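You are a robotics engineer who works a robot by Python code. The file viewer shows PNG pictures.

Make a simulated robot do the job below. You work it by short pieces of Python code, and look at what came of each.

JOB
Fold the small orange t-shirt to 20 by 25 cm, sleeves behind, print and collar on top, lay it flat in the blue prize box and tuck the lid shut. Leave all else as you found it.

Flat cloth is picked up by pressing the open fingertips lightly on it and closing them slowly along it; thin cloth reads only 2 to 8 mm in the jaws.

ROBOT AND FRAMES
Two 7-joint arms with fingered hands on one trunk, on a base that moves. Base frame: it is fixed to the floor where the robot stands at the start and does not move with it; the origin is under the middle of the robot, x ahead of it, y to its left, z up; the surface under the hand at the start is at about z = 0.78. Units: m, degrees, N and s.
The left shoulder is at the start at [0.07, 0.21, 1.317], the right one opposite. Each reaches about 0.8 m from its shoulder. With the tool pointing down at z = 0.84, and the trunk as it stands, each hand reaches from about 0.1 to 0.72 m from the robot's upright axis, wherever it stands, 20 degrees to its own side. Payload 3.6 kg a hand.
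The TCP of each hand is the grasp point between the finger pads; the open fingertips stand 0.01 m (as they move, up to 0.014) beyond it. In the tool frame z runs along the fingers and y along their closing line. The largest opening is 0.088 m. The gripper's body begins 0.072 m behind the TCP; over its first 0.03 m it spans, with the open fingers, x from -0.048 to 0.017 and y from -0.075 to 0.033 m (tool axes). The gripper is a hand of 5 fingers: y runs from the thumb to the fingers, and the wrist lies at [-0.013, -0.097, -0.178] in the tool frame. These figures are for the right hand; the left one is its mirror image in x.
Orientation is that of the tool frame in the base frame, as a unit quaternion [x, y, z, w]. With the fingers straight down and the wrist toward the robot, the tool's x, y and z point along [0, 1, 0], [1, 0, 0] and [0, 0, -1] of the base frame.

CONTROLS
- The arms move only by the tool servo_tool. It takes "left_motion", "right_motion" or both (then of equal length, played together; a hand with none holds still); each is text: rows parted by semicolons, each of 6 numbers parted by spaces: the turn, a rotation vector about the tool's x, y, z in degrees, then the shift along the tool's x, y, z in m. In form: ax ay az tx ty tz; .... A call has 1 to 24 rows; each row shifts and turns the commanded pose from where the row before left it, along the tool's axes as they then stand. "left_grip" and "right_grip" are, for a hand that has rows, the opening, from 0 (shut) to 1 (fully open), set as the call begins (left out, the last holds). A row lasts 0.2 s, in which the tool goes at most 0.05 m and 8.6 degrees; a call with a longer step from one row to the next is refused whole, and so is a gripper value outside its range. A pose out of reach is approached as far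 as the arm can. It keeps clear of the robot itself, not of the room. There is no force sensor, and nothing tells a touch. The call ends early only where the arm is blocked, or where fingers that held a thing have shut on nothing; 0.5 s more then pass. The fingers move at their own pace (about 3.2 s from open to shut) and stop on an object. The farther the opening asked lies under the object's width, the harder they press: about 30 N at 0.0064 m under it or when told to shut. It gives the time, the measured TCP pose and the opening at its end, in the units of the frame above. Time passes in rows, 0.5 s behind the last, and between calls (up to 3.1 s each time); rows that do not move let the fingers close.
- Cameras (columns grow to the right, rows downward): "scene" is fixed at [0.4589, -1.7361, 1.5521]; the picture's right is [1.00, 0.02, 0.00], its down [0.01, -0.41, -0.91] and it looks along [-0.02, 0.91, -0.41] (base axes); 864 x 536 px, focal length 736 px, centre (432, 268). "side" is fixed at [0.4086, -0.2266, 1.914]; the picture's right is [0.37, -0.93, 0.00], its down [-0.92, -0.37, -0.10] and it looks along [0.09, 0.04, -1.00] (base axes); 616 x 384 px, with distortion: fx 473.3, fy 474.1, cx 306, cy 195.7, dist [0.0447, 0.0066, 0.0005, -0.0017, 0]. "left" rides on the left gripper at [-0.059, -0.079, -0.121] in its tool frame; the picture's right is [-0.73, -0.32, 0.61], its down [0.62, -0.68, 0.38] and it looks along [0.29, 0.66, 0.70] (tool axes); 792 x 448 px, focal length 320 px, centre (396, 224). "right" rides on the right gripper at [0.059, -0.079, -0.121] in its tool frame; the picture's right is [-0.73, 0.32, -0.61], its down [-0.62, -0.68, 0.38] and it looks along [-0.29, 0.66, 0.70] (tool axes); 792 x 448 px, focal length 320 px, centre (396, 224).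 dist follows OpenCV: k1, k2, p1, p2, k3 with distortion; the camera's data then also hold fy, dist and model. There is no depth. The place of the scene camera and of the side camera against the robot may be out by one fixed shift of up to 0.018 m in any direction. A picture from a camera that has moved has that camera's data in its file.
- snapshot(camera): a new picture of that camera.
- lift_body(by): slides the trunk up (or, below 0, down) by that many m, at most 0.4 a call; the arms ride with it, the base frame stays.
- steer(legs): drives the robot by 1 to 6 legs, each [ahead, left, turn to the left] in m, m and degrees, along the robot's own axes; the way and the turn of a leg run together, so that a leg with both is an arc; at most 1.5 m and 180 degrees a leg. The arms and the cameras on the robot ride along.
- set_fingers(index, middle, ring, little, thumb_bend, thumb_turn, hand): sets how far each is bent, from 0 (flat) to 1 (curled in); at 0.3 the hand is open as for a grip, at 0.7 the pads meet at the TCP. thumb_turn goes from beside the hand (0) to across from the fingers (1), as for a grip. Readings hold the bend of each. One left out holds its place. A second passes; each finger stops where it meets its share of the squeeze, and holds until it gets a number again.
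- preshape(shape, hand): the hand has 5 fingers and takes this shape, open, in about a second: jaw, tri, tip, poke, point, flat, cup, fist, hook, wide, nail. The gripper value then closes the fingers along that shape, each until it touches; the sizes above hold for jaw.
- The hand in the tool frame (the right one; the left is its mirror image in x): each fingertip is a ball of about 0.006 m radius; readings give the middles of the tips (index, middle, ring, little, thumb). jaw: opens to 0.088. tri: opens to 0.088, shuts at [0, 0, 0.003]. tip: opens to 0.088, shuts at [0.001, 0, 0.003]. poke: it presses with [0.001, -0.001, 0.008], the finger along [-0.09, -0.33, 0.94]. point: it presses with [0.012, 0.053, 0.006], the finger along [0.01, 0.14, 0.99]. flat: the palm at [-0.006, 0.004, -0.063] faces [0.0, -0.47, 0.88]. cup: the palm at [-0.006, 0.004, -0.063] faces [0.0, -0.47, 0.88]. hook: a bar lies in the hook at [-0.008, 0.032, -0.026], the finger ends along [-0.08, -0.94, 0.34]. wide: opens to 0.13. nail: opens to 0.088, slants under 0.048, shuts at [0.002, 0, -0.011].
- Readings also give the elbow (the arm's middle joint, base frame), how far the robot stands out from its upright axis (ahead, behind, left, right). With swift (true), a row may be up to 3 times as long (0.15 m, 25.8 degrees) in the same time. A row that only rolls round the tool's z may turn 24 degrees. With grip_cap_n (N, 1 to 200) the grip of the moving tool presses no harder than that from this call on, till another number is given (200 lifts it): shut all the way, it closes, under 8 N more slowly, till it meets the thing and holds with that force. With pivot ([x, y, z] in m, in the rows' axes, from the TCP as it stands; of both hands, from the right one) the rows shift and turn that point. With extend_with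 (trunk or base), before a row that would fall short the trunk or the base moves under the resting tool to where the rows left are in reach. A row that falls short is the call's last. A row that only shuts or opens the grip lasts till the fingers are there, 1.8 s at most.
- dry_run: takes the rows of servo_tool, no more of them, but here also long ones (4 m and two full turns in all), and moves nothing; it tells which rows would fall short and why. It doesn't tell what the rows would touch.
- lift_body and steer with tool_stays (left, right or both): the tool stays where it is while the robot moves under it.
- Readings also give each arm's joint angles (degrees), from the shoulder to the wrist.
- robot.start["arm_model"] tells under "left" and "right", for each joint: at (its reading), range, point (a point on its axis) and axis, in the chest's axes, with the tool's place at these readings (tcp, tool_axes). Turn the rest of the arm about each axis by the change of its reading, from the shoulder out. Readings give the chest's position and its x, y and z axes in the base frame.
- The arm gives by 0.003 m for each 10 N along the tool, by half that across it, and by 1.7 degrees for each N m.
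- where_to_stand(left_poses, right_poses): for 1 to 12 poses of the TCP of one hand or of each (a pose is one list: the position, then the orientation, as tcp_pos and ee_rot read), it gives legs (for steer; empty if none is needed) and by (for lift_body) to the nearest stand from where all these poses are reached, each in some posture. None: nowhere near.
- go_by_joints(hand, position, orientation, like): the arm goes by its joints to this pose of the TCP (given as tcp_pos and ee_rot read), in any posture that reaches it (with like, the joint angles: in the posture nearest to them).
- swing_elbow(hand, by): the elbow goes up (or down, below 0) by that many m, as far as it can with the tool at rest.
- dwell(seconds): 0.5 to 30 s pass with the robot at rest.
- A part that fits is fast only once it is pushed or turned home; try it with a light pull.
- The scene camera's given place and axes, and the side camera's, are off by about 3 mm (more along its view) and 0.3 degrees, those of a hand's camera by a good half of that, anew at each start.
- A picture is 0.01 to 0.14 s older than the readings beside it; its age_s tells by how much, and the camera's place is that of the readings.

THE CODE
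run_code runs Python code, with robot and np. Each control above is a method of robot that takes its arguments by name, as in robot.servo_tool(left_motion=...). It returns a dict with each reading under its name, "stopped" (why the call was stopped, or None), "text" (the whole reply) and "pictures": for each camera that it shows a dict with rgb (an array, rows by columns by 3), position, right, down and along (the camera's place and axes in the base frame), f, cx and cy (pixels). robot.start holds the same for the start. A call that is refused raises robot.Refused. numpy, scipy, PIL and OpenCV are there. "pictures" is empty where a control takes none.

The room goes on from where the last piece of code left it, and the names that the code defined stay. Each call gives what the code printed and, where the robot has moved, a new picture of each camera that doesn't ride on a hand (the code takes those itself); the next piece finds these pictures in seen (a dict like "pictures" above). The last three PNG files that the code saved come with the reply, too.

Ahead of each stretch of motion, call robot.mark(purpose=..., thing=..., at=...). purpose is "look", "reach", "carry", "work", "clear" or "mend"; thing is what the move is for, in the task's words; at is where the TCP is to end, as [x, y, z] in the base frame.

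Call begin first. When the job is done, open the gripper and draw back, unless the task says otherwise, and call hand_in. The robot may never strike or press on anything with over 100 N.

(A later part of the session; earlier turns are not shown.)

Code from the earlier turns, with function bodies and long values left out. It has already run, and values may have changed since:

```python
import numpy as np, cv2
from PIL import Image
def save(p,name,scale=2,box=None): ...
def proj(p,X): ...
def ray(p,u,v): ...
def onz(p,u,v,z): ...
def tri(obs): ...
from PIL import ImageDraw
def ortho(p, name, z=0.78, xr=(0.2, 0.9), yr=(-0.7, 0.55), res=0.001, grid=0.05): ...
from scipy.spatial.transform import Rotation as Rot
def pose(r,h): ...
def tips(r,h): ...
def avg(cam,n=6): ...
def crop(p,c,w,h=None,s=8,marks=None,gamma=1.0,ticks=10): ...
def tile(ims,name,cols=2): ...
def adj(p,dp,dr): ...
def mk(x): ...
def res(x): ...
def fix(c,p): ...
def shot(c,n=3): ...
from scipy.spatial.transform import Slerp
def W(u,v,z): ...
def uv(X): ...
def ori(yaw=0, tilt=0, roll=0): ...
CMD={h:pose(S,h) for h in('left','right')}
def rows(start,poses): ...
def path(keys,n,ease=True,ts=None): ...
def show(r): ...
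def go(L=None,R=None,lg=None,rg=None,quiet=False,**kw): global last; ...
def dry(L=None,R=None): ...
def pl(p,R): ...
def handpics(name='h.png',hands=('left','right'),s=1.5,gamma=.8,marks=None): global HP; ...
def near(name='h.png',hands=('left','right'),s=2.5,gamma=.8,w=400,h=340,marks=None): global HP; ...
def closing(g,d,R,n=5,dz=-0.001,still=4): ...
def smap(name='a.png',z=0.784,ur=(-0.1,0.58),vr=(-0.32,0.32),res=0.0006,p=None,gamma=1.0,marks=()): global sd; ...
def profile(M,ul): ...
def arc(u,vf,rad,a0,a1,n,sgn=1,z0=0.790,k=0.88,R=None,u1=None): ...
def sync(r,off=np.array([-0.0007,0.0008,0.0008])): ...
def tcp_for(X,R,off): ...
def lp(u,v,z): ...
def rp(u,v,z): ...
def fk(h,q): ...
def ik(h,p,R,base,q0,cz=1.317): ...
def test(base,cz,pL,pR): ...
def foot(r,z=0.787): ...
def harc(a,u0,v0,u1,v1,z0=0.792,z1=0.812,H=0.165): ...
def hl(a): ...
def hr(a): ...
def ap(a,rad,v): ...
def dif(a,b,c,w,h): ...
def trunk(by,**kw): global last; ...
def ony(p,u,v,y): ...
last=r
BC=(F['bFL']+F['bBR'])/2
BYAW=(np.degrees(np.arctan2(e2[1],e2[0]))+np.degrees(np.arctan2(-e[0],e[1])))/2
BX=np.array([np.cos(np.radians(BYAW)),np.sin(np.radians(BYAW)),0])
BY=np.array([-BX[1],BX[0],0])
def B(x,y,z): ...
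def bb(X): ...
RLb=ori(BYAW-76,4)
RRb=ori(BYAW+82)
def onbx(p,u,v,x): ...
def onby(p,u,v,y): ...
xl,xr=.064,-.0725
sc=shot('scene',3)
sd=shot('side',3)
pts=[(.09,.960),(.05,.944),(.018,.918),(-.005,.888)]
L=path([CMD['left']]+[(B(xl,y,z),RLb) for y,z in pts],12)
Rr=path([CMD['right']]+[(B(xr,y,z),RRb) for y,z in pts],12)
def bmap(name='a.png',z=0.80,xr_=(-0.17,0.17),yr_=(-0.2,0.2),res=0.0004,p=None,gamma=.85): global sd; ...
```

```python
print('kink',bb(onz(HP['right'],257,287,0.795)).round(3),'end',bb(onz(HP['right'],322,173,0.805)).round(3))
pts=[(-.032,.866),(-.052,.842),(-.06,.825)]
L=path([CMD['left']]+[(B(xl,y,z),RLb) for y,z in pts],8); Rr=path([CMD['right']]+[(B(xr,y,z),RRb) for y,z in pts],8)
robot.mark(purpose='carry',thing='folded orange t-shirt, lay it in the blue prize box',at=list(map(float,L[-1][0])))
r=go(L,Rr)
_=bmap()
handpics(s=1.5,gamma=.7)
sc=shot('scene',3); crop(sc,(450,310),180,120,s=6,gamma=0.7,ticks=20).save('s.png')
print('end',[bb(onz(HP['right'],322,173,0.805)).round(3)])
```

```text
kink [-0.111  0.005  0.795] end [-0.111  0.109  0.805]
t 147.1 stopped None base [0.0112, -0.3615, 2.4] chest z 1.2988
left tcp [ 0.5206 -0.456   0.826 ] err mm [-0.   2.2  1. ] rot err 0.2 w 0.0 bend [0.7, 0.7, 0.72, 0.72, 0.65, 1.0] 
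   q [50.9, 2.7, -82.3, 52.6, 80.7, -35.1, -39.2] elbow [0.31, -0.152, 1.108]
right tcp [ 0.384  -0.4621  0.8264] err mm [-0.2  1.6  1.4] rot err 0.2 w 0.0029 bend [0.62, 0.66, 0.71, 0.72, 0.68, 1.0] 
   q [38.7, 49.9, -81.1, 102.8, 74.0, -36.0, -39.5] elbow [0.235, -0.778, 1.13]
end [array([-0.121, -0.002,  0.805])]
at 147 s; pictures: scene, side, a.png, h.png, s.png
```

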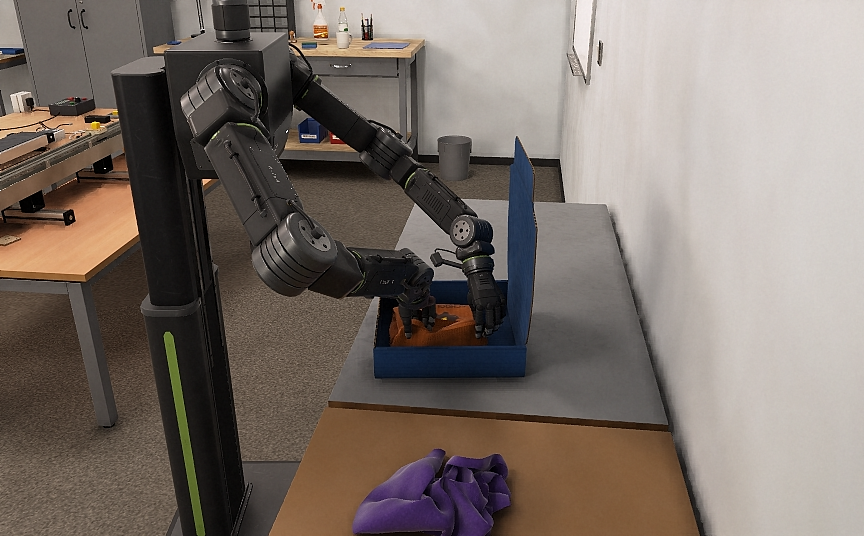

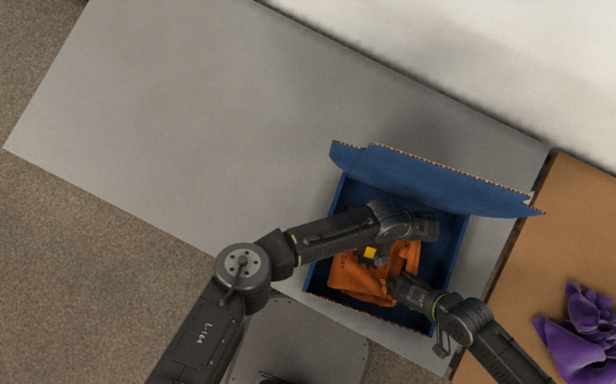

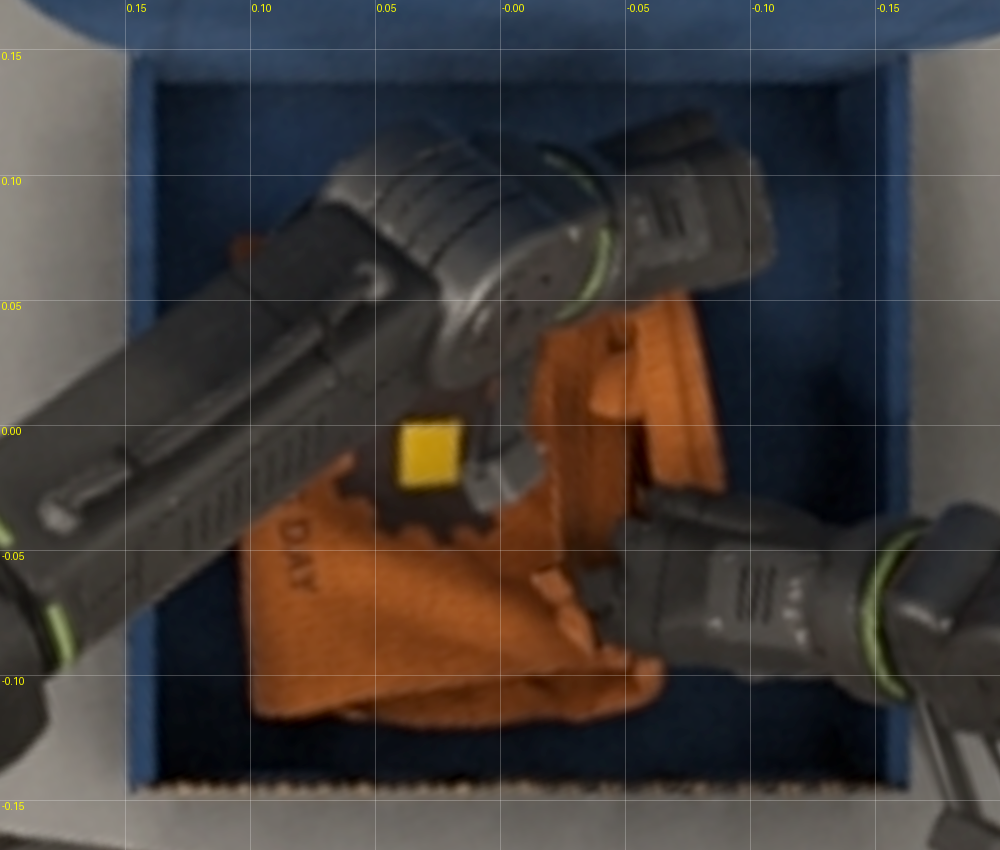

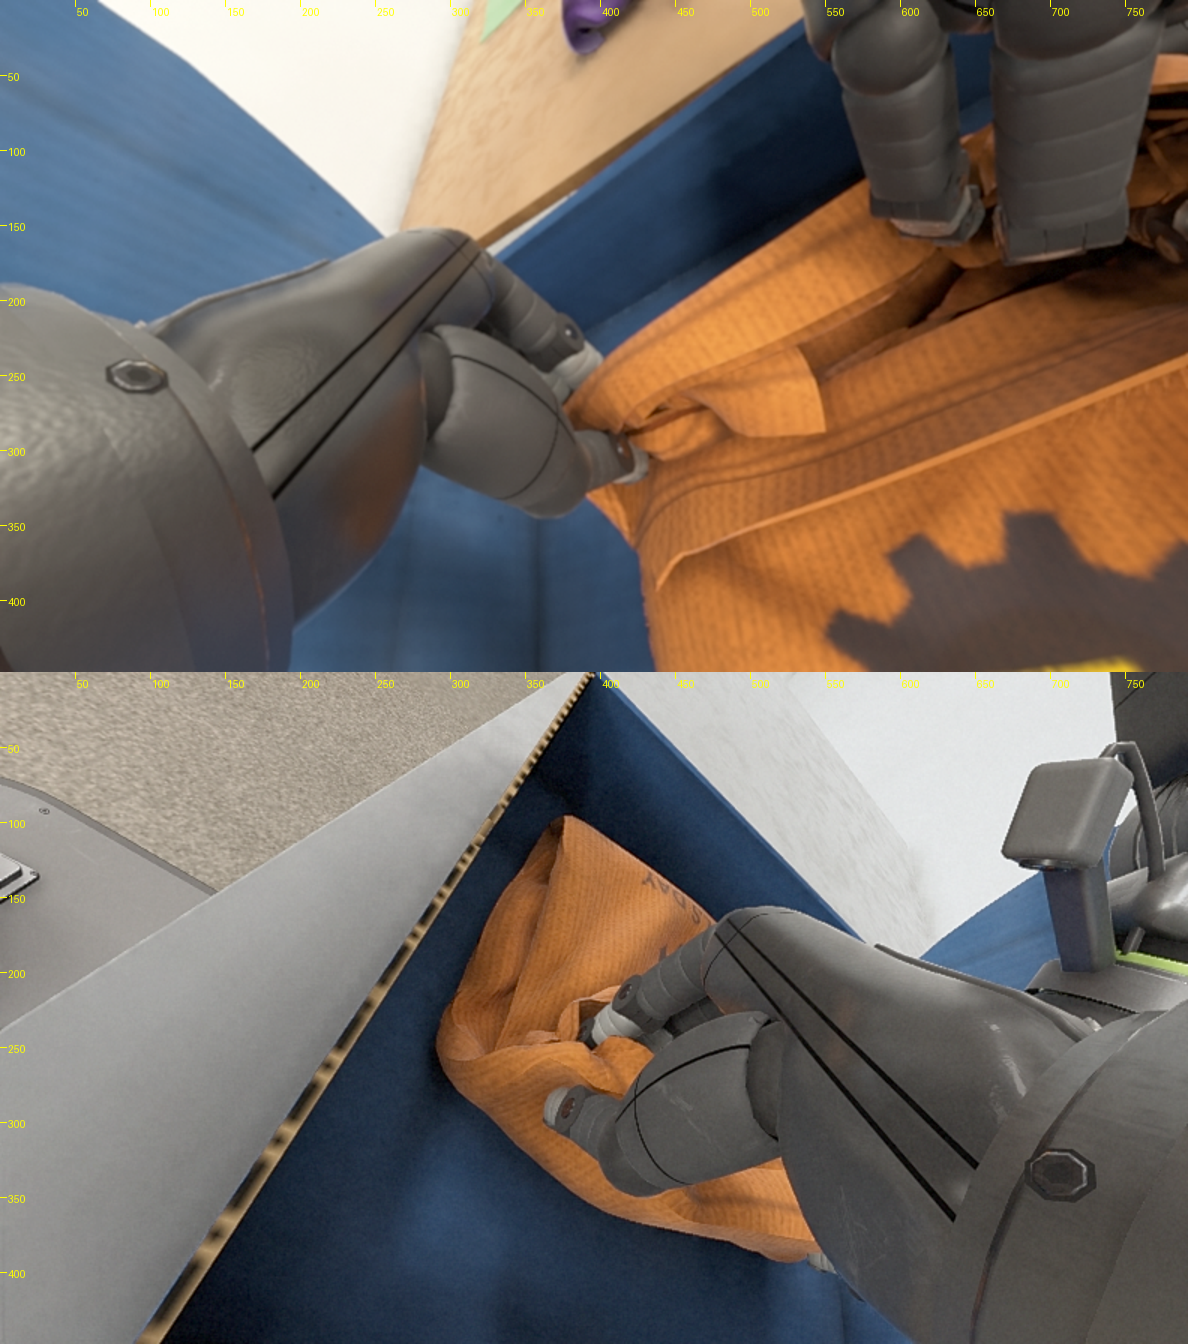

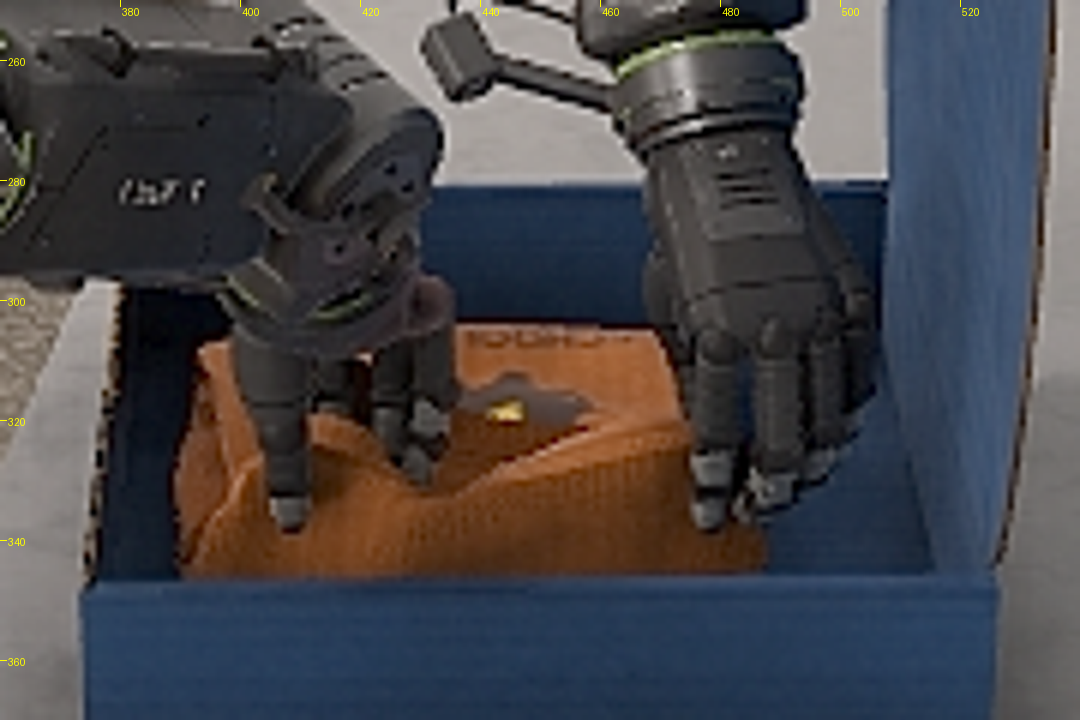

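```python
pts=[(-.052,.815),(-.036,.811)]
L=path([CMD['left']]+[(B(xl+.002,y,z),RLb) for y,z in pts],6); Rr=path([CMD['right']]+[(B(xr+.002,y,z),RRb) for y,z in pts],6)
robot.mark(purpose='carry',thing='folded orange t-shirt, centre it in the blue prize box',at=list(map(float,L[-1][0])))
r=go(L,Rr)
_=bmap()
handpics(s=1.5,gamma=.7)
```

```text
t 148.9 stopped None base [0.0112, -0.3615, 2.4] chest z 1.2988
left tcp [ 0.5214 -0.4324  0.812 ] err mm [-0.2  1.7  1. ] rot err 0.2 w 0.0 bend [0.7, 0.7, 0.72, 0.72, 0.65, 1.0] 
   q [49.2, 5.0, -80.7, 52.3, 82.8, -35.0, -44.2] elbow [0.305, -0.139, 1.101]
right tcp [ 0.3854 -0.4385  0.8127] err mm [0.1 1.2 1.7] rot err 0.2 w 0.0029 bend [0.62, 0.66, 0.71, 0.72, 0.68, 1.0] 
   q [38.0, 45.2, -81.4, 99.5, 70.6, -35.9, -37.0] elbow [0.242, -0.759, 1.115]
at 149 s; pictures: scene, side, a.png, h.png
```

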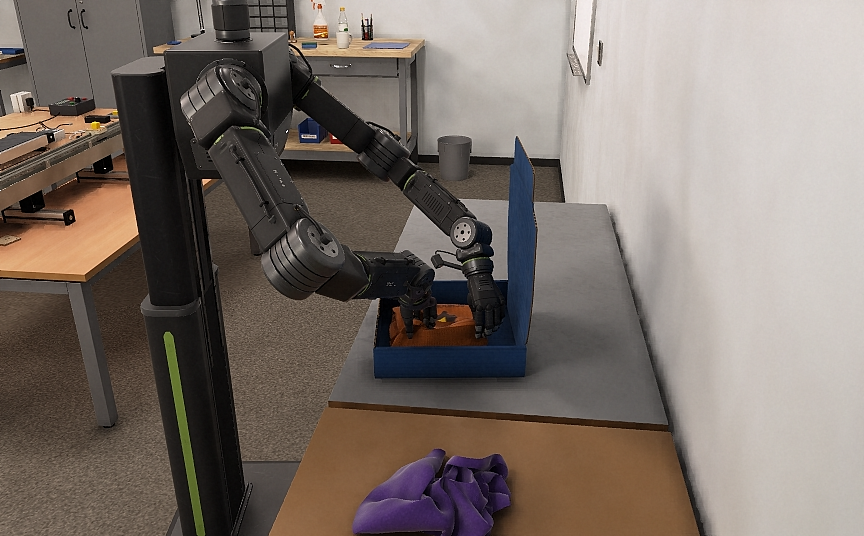

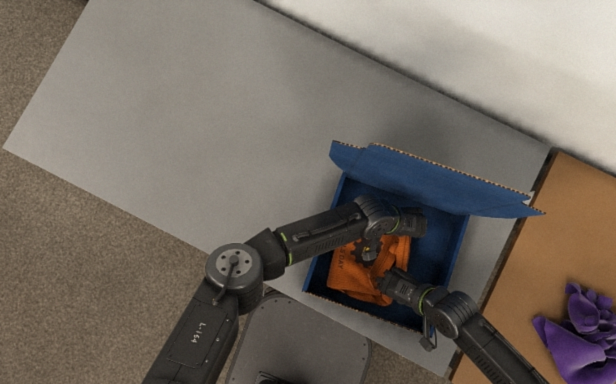

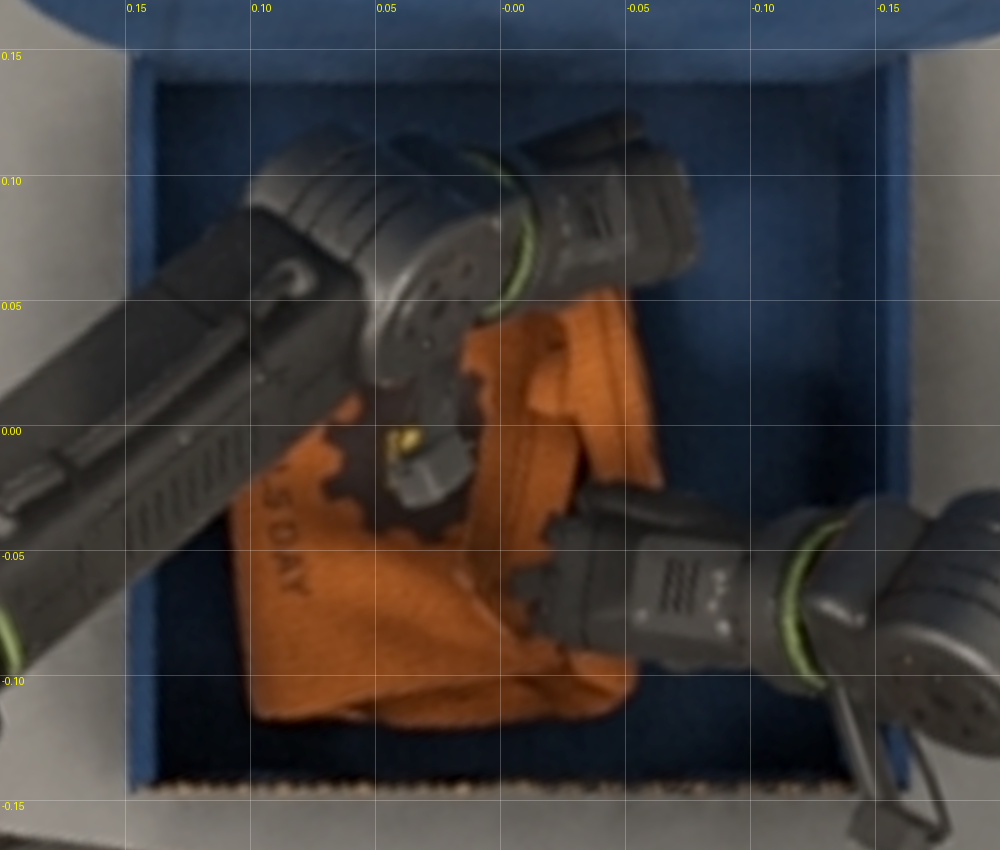

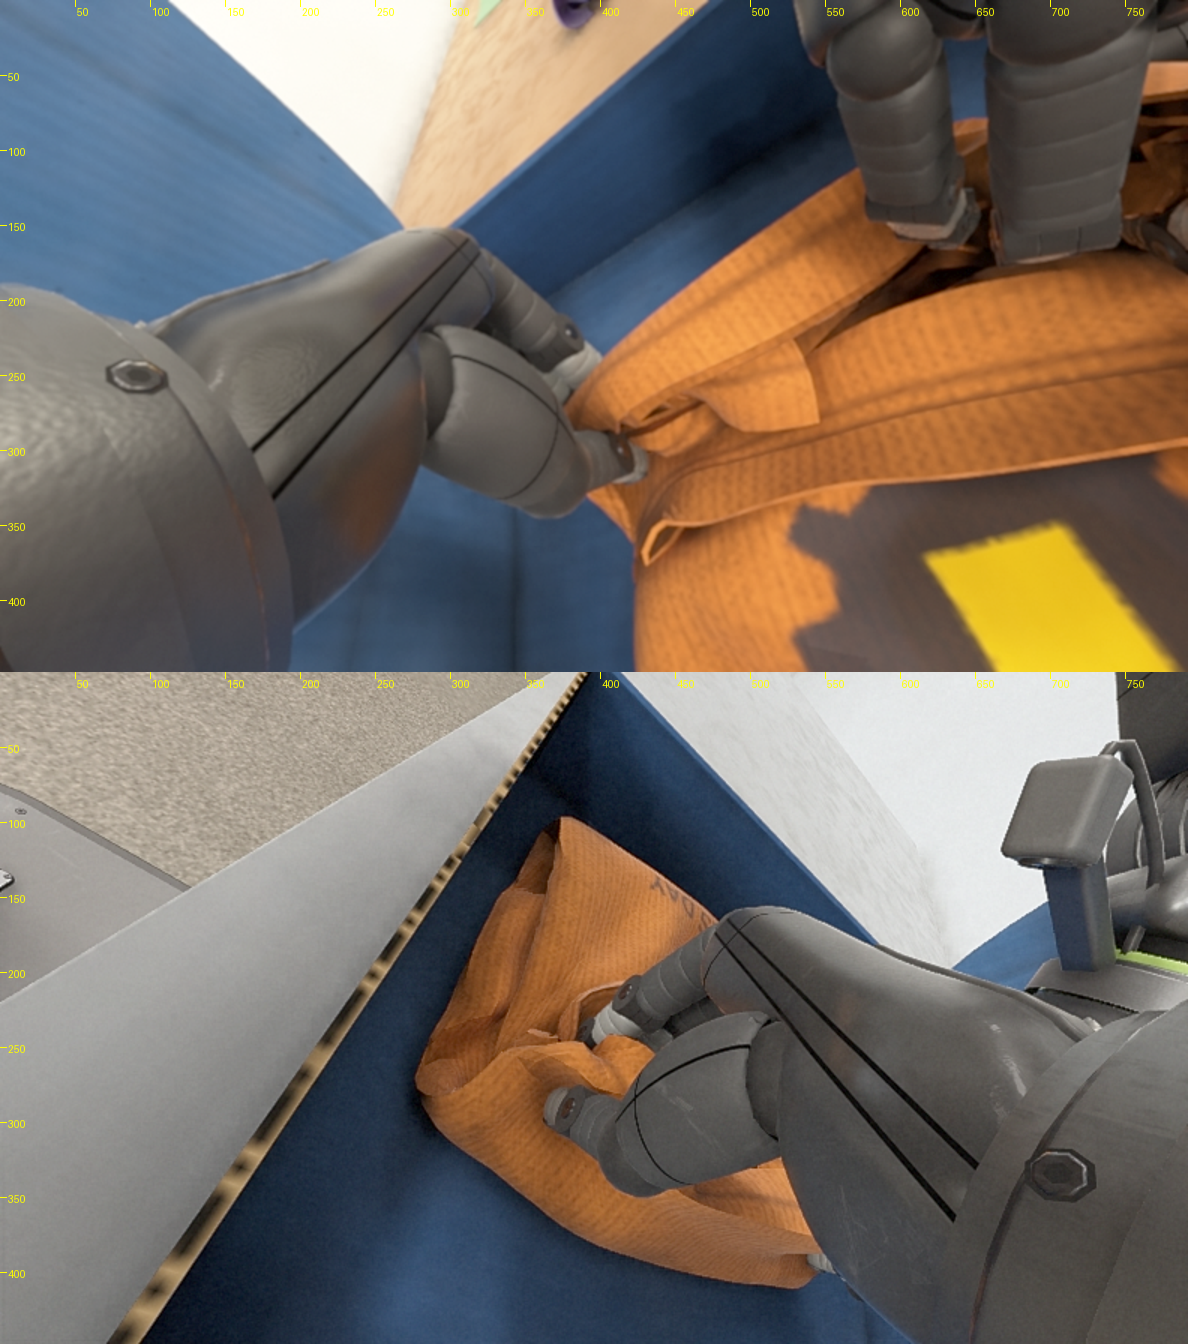

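```python
toL=np.array([0,-0.026,0.002]); foR=np.array([-0.002,0.0255,0.003])
RL=ori(BYAW-76,20); RRr=ori(BYAW+82,-14)
def lt(x,y,z,R=None): return tcp_for(B(x,y,z),RL if R is None else R,toL)
def rf(x,y,z,R=None): return tcp_for(B(x,y,z),RRr if R is None else R,foR)
print(bb(tips(last,'left')[4]).round(3),bb(tips(last,'right')[1]).round(3))
a=lt(.063,-.030,.808); b=rf(-.066,-.03,.808)
L=path([CMD['left'],a],8,ease=False)+path([a,lt(.064,-.05,.806),lt(.064,-.071,.805),lt(.062,-.074,.84),lt(.05,-.06,.895)],15,ease=False,ts=[0,4,8,11,15])
Rr=path([CMD['right'],b],8,ease=False)+path([b,rf(-.068,-.05,.806),rf(-.069,-.07,.805),rf(-.069,-.073,.84),rf(-.08,-.085,.91)],15,ease=False,ts=[0,4,8,11,15])
rr=dry(L,Rr)
if 'every row' in rr['text']:
    robot.mark(purpose='clear',thing='folded orange t-shirt, let go and stroke the collar out',at=list(map(float,L[-1][0])))
    r=go(L,Rr,lg=0.45,rg=0.45)
    _=bmap()
    handpics(s=1.5,gamma=.7)
    sc=shot('scene',3); crop(sc,(450,310),180,120,s=6,gamma=0.7,ticks=20).save('s.png')
```

```text
[ 0.065 -0.023  0.809] [-0.063 -0.027  0.81 ]
every row is in reach
left fingertips at the last pose, as now bent (base frame): [[0.509, -0.485, 0.904], [0.524, -0.48, 0.903], [0.535, -0.472, 0.906], [0.546, -0.466, 0.916], [0.512, -0.469, 0.901]]
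right fingertips at the last pose, as now bent (base frame): [[0.368, -0.5, 0.913], [0.38, -0.504, 0.914], [0.397, -0.513, 0.92], [0.409, -0.511, 0.93], [0.368, -0.515, 0.921]]
t 154.2 stopped None base [0.0112, -0.3615, 2.4] chest z 1.2994
left tcp [ 0.5131 -0.4797  0.9062] err mm [-0.2  1.8  0.4] rot err 0.3 w 0.0386 bend [0.53, 0.52, 0.52, 0.52, 0.53, 1.0] 
   q [55.9, 12.3, -87.4, 71.8, 89.9, -22.2, -36.2] elbow [0.321, -0.1, 1.129]
right tcp [ 0.373  -0.5116  0.9202] err mm [-0.4  1.1  1.1] rot err 0.2 w 0.0389 bend [0.52, 0.52, 0.52, 0.52, 0.52, 1.0] 
   q [49.1, 59.1, -79.5, 121.4, 67.5, -58.0, -22.0] elbow [0.236, -0.81, 1.184]
at 154 s; pictures: scene, side, a.png, h.png, s.png
```

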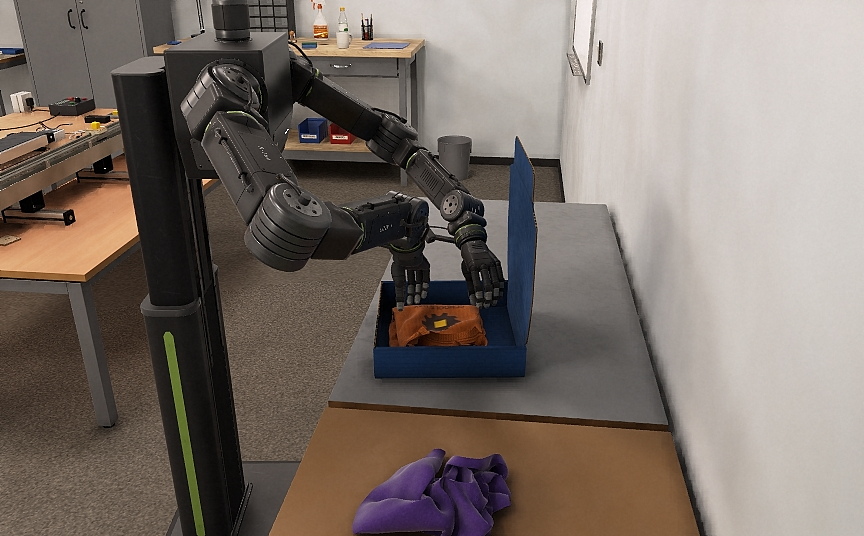

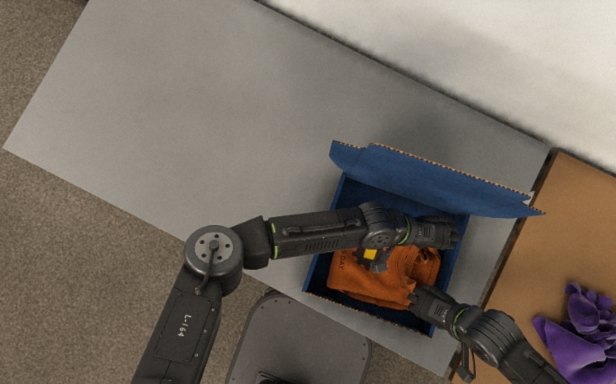

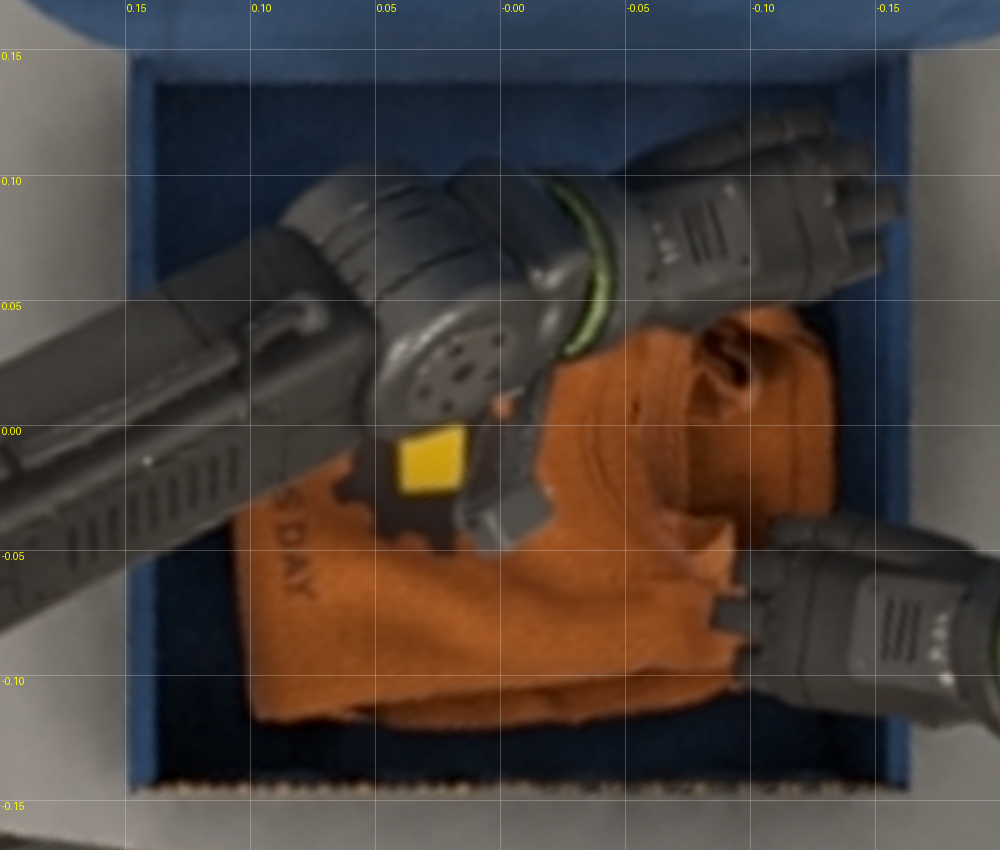

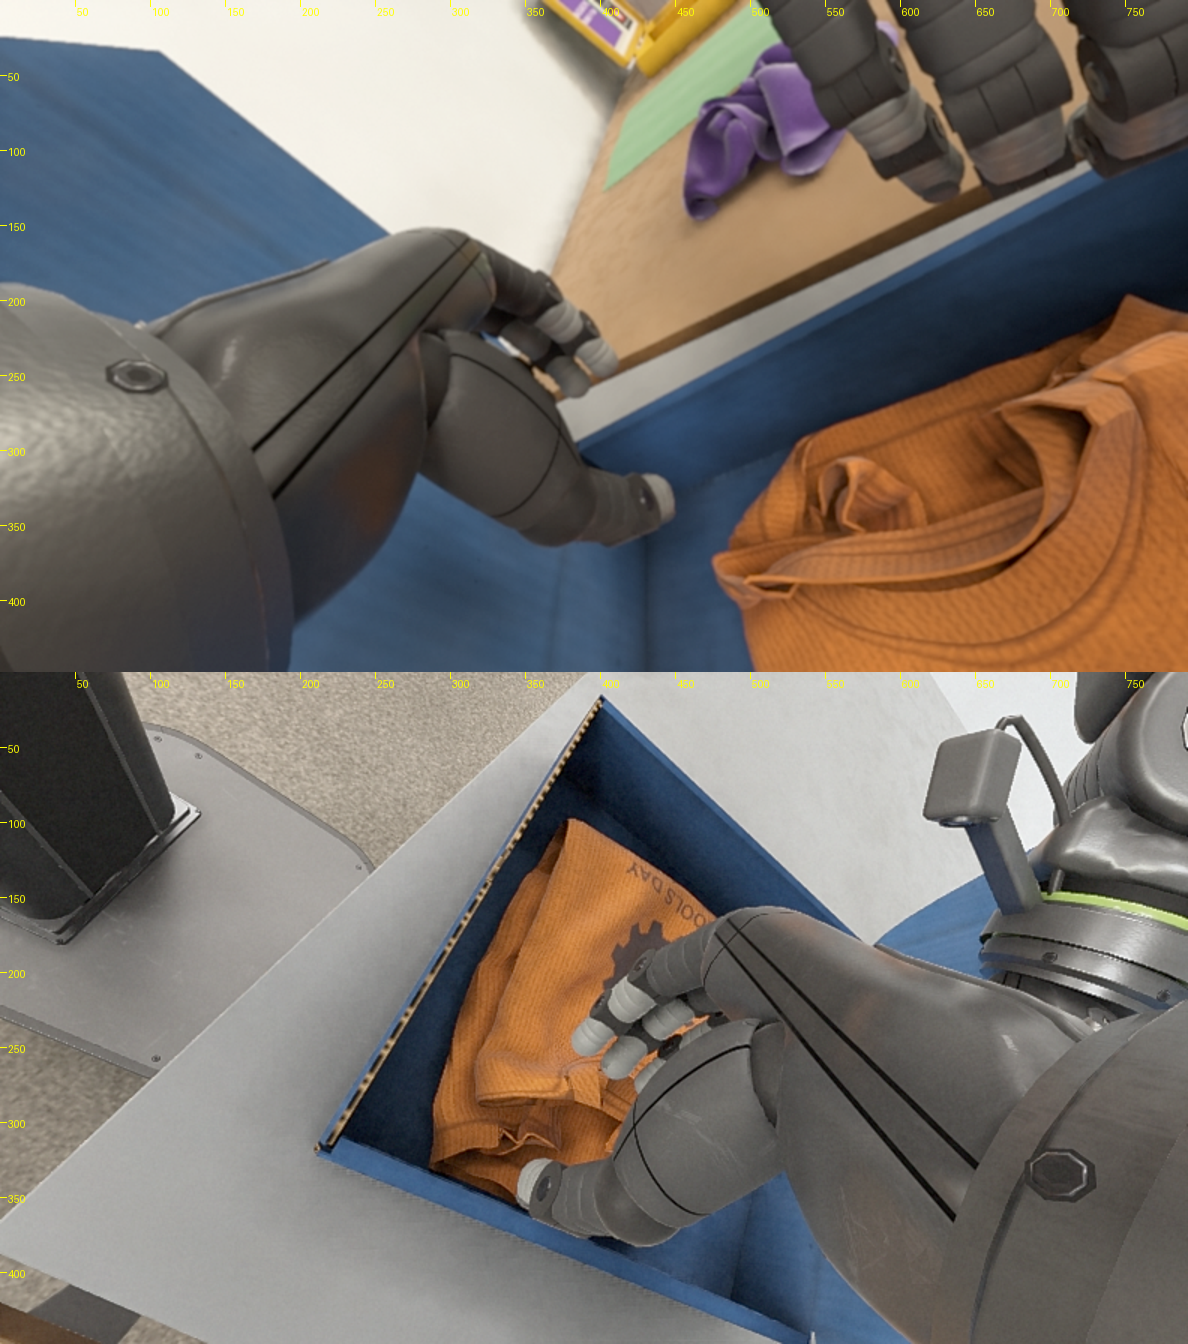

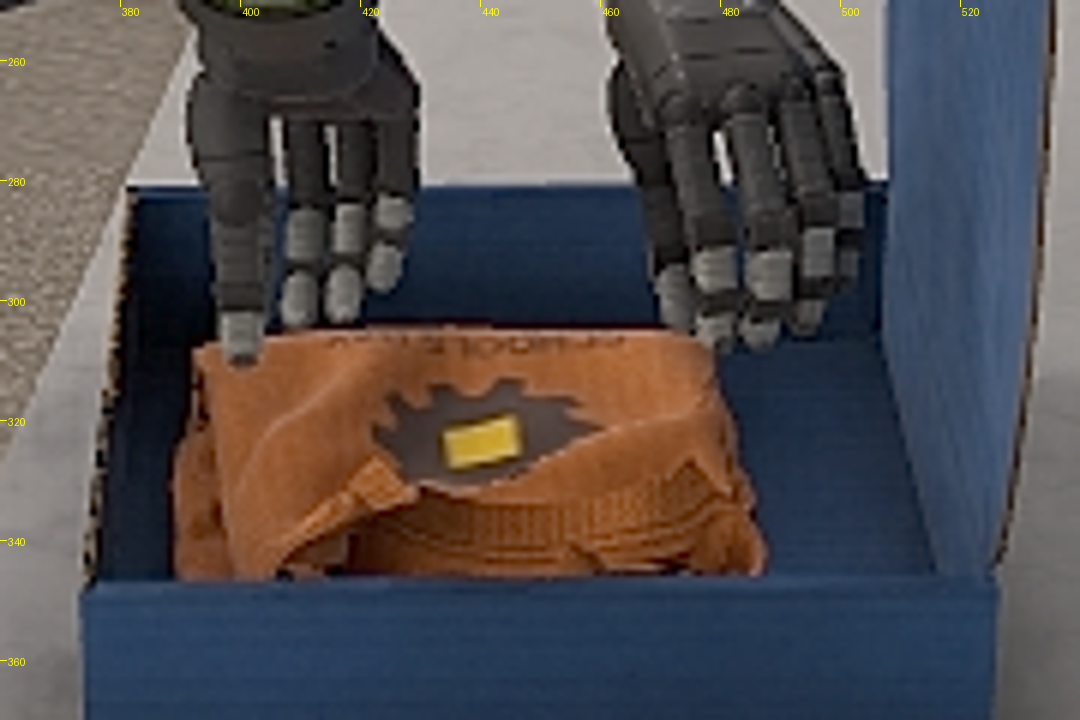

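```python
HP['left']=shot('left',6);HP['right']=shot('right',6)
tile([crop(HP['left'],(630,360),330,180,s=4.5,ticks=20,gamma=.9),crop(HP['right'],(370,230),200,270,s=3,ticks=20,gamma=.8)],'s.png',cols=1)
sc=shot('scene',8); sd=shot('side',8)
tile([crop(sd,(400,275),100,80,s=9,gamma=.8),crop(sc,(440,330),110,50,s=8.2,gamma=.8)],'a.png')
```

```text
at 154 s; pictures: s.png, a.png
```

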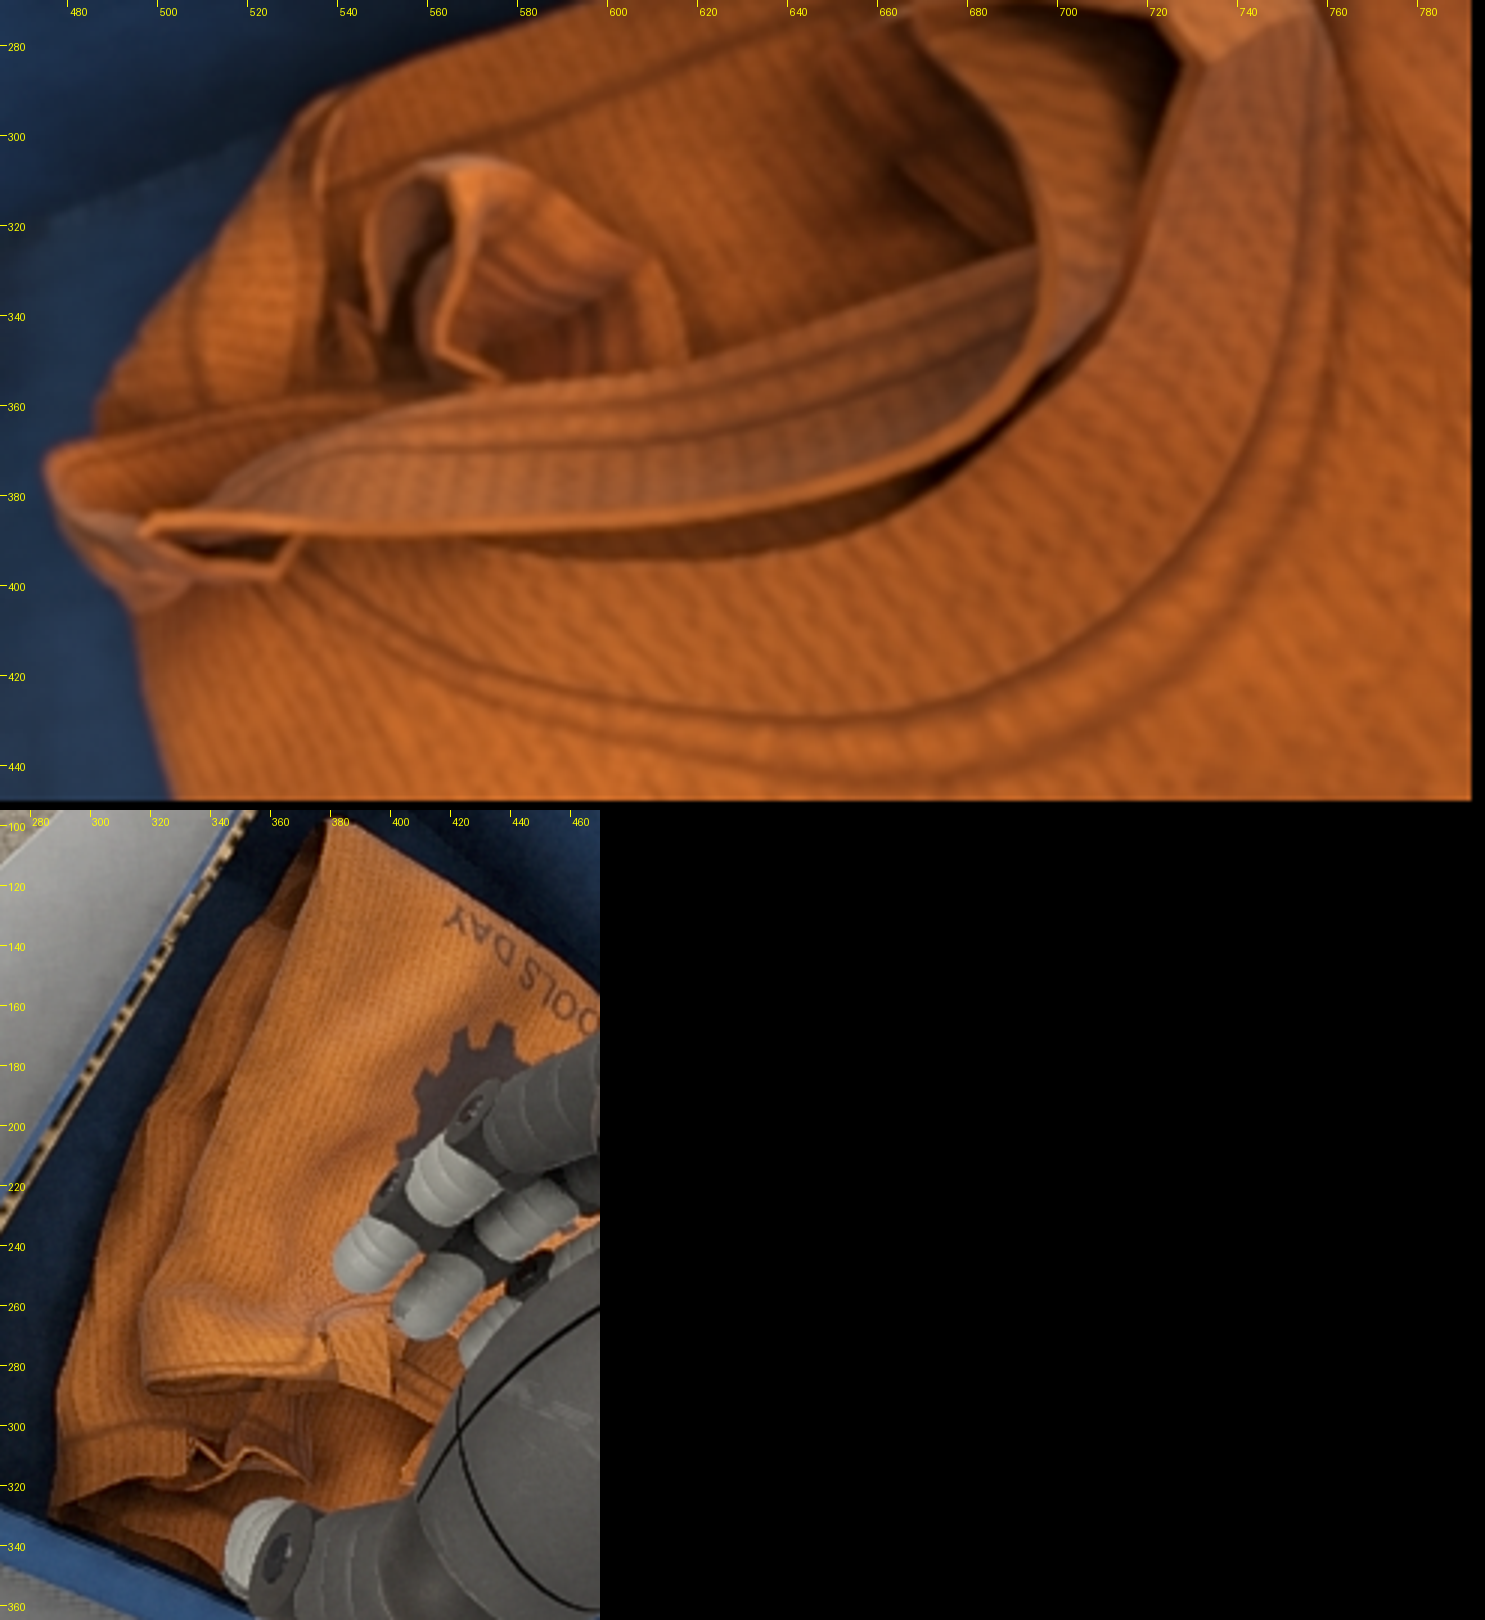

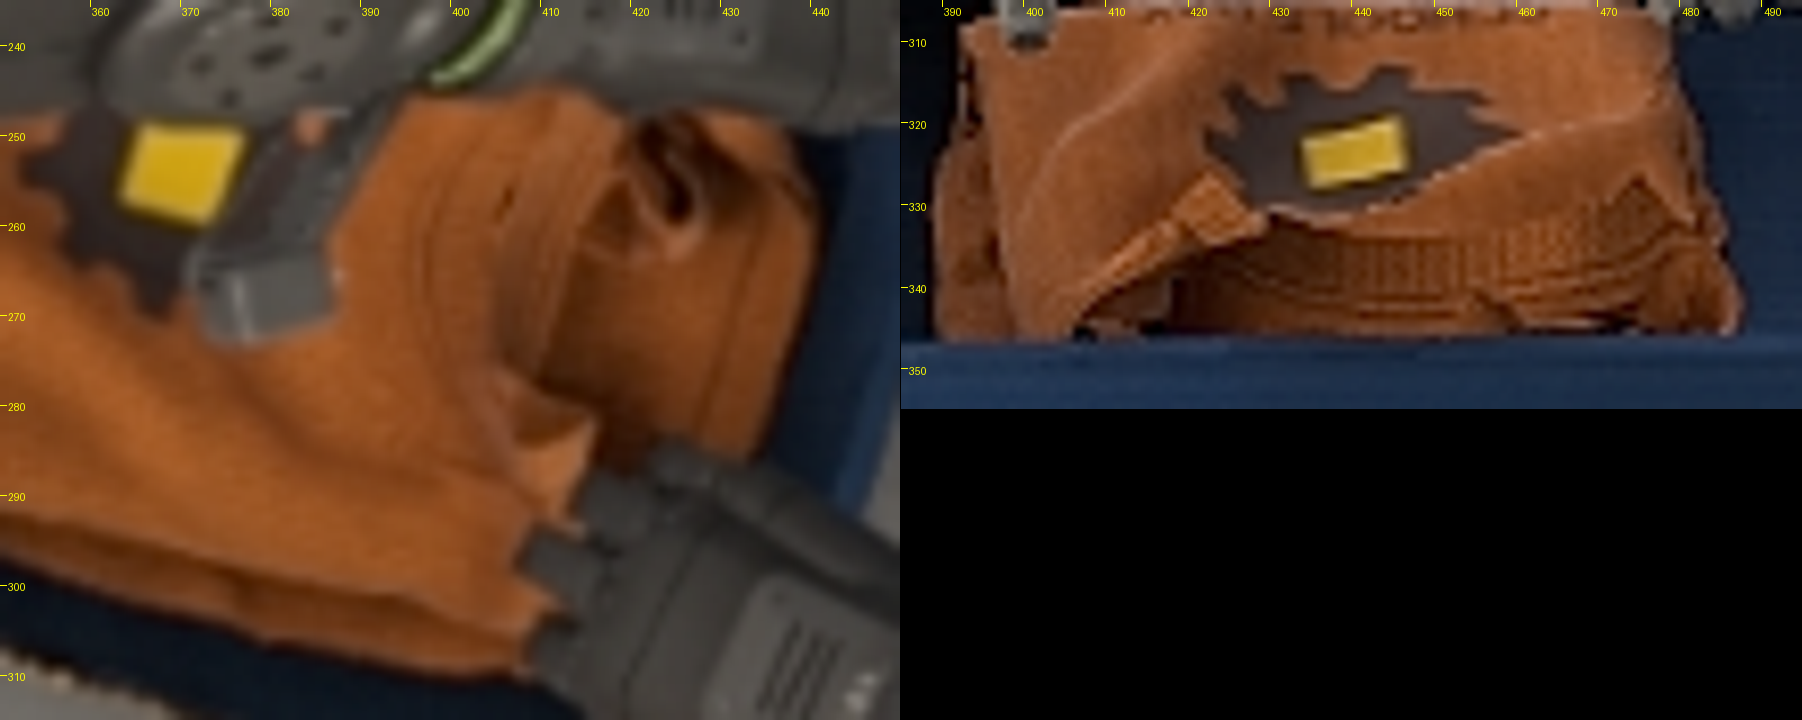

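```python
def T(n,o):
    X,e=tri(o); print(n,bb(X).round(3),[x.tolist() for x in e])
T('near tip',[(sd,416,281.5),(sc,422.5,326),(HP['right'],400,290)])
T('near tip L',[(sc,422.5,326),(HP['left'],668,272)])
T('far tip',[(sc,475,326),(HP['left'],497,387)])
T('far shoulder',[(sc,481.5,331.5),(HP['left'],476,372)])
T('near shoulder',[(HP['right'],319,287),(sc,404,346)])
T('yellow',[(sd,367,254),(sc,440,323.5)])
T('fold near',[(HP['right'],379,98),(sc,392.5,308),(sd,327.5,285.5)])
T('hem flap',[(HP['left'],568,305),(sd,425,263)])
T('band mid',[(HP['left'],630,384),(sd,405.5,264),(sc,443,333.5)])
print('hem near',bb(onz(HP['right'],287,329,.79)).round(3),'hem far',bb(onz(HP['left'],535,292,.79)).round(3))
```

```text
near tip [-0.044 -0.082  0.855] [[0.6, 2.9], [3.4, 0.7], [1.1, -5.3]]
near tip L [-0.043 -0.075  0.853] [[4.0, 0.1], [23.0, -8.3]]
far tip [ 0.053 -0.055  0.841] [[-0.2, 0.1], [-0.9, 0.2]]
far shoulder [ 0.066 -0.068  0.836] [[0.3, -0.2], [0.8, -0.2]]
near shoulder [-0.088 -0.104  0.825] [[2.4, 0.5], [-0.8, 0.3]]
yellow [-0.015  0.034  0.799] [[0.2, -0.7], [-0.7, -0.0]]
fold near [-0.115  0.096  0.803] [[1.7, -1.5], [0.1, 0.8], [0.2, 0.4]]
hem flap [ 0.008 -0.09   0.833] [[1.6, -1.5], [-0.1, -0.5]]
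band mid [-0.007 -0.051  0.823] [[14.4, -5.3], [0.0, -1.3], [1.6, -0.4]]
hem near [-0.088 -0.137  0.79 ] hem far [ 0.037 -0.138  0.79 ]
at 154 s; pictures: none, as the robot has not moved
```

```python
def side_ori(hand,h,pitch=0):
    # hand level, fingers pointing in toward the lid's middle (h=0) or at the lid (h=90); fingers behind, thumb in front
    s=1 if hand=='left' else -1
    z=np.array([0,-s,0.]); y=np.array([1.,0,0]); R=Rot.from_matrix(np.stack([np.cross(y,z),y,z],1))
    return Rot.from_euler('z',BYAW+s*h,degrees=True)*Rot.from_euler('x',s*pitch,degrees=True)*R
RS=ori(BYAW,0,0)
pre_r=(B(.115,-.245,1.04),side_ori('right',20))
L=path([CMD['left'],(B(.02,-.03,.90),ori(BYAW-45,10)),(B(-.004,-.012,.865),RS),(B(-.004,-.012,.835),RS)],22,ts=[0,1,2.2,2.8])
Rr=path([CMD['right'],(B(-.05,-.2,1.0),Slerp([0,1],Rot.from_quat([CMD['right'][1].as_quat(),pre_r[1].as_quat()]))(0.45)),pre_r],22)
rr=dry(L,Rr)
if 'every row' in rr['text']:
    robot.mark(purpose='reach',thing='folded orange t-shirt, to smooth its collar; lid flap',at=list(map(float,L[-1][0])))
    r=go(L,Rr,lg=1.0,rg=0.6)
    _=bmap()
    handpics(s=1.6,gamma=.75)
```

```text
every row is in reach
left fingertips at the last pose, as now bent (base frame): [[0.475, -0.415, 0.833], [0.475, -0.401, 0.833], [0.475, -0.387, 0.836], [0.476, -0.374, 0.846], [0.423, -0.412, 0.833]]
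right fingertips at the last pose, as now bent (base frame): [[0.604, -0.645, 1.046], [0.604, -0.645, 1.032], [0.603, -0.647, 1.018], [0.602, -0.658, 1.005], [0.554, -0.63, 1.041]]
t 159.0 stopped None base [0.0112, -0.3615, 2.4] chest z 1.299
left tcp [ 0.4501 -0.411   0.8367] err mm [-0.6  2.   1.7] rot err 0.2 w 0.0831 bend [0.3, 0.3, 0.3, 0.33, 0.34, 0.98] 
   q [16.5, -0.4, -55.6, 87.0, -18.0, -76.1, 58.4] elbow [0.172, -0.1689, 1.01]
right tcp [ 0.5788 -0.6397  1.0405] err mm [-0.3  1.2  0.5] rot err 0.3 w 0.0519 bend [0.46, 0.46, 0.46, 0.45, 0.48, 1.0] 
   q [5.7, 46.1, -11.4, 83.0, 149.5, -31.3, -14.6] elbow [0.144, -0.782, 1.086]
at 159 s; pictures: scene, side, a.png, h.png
```

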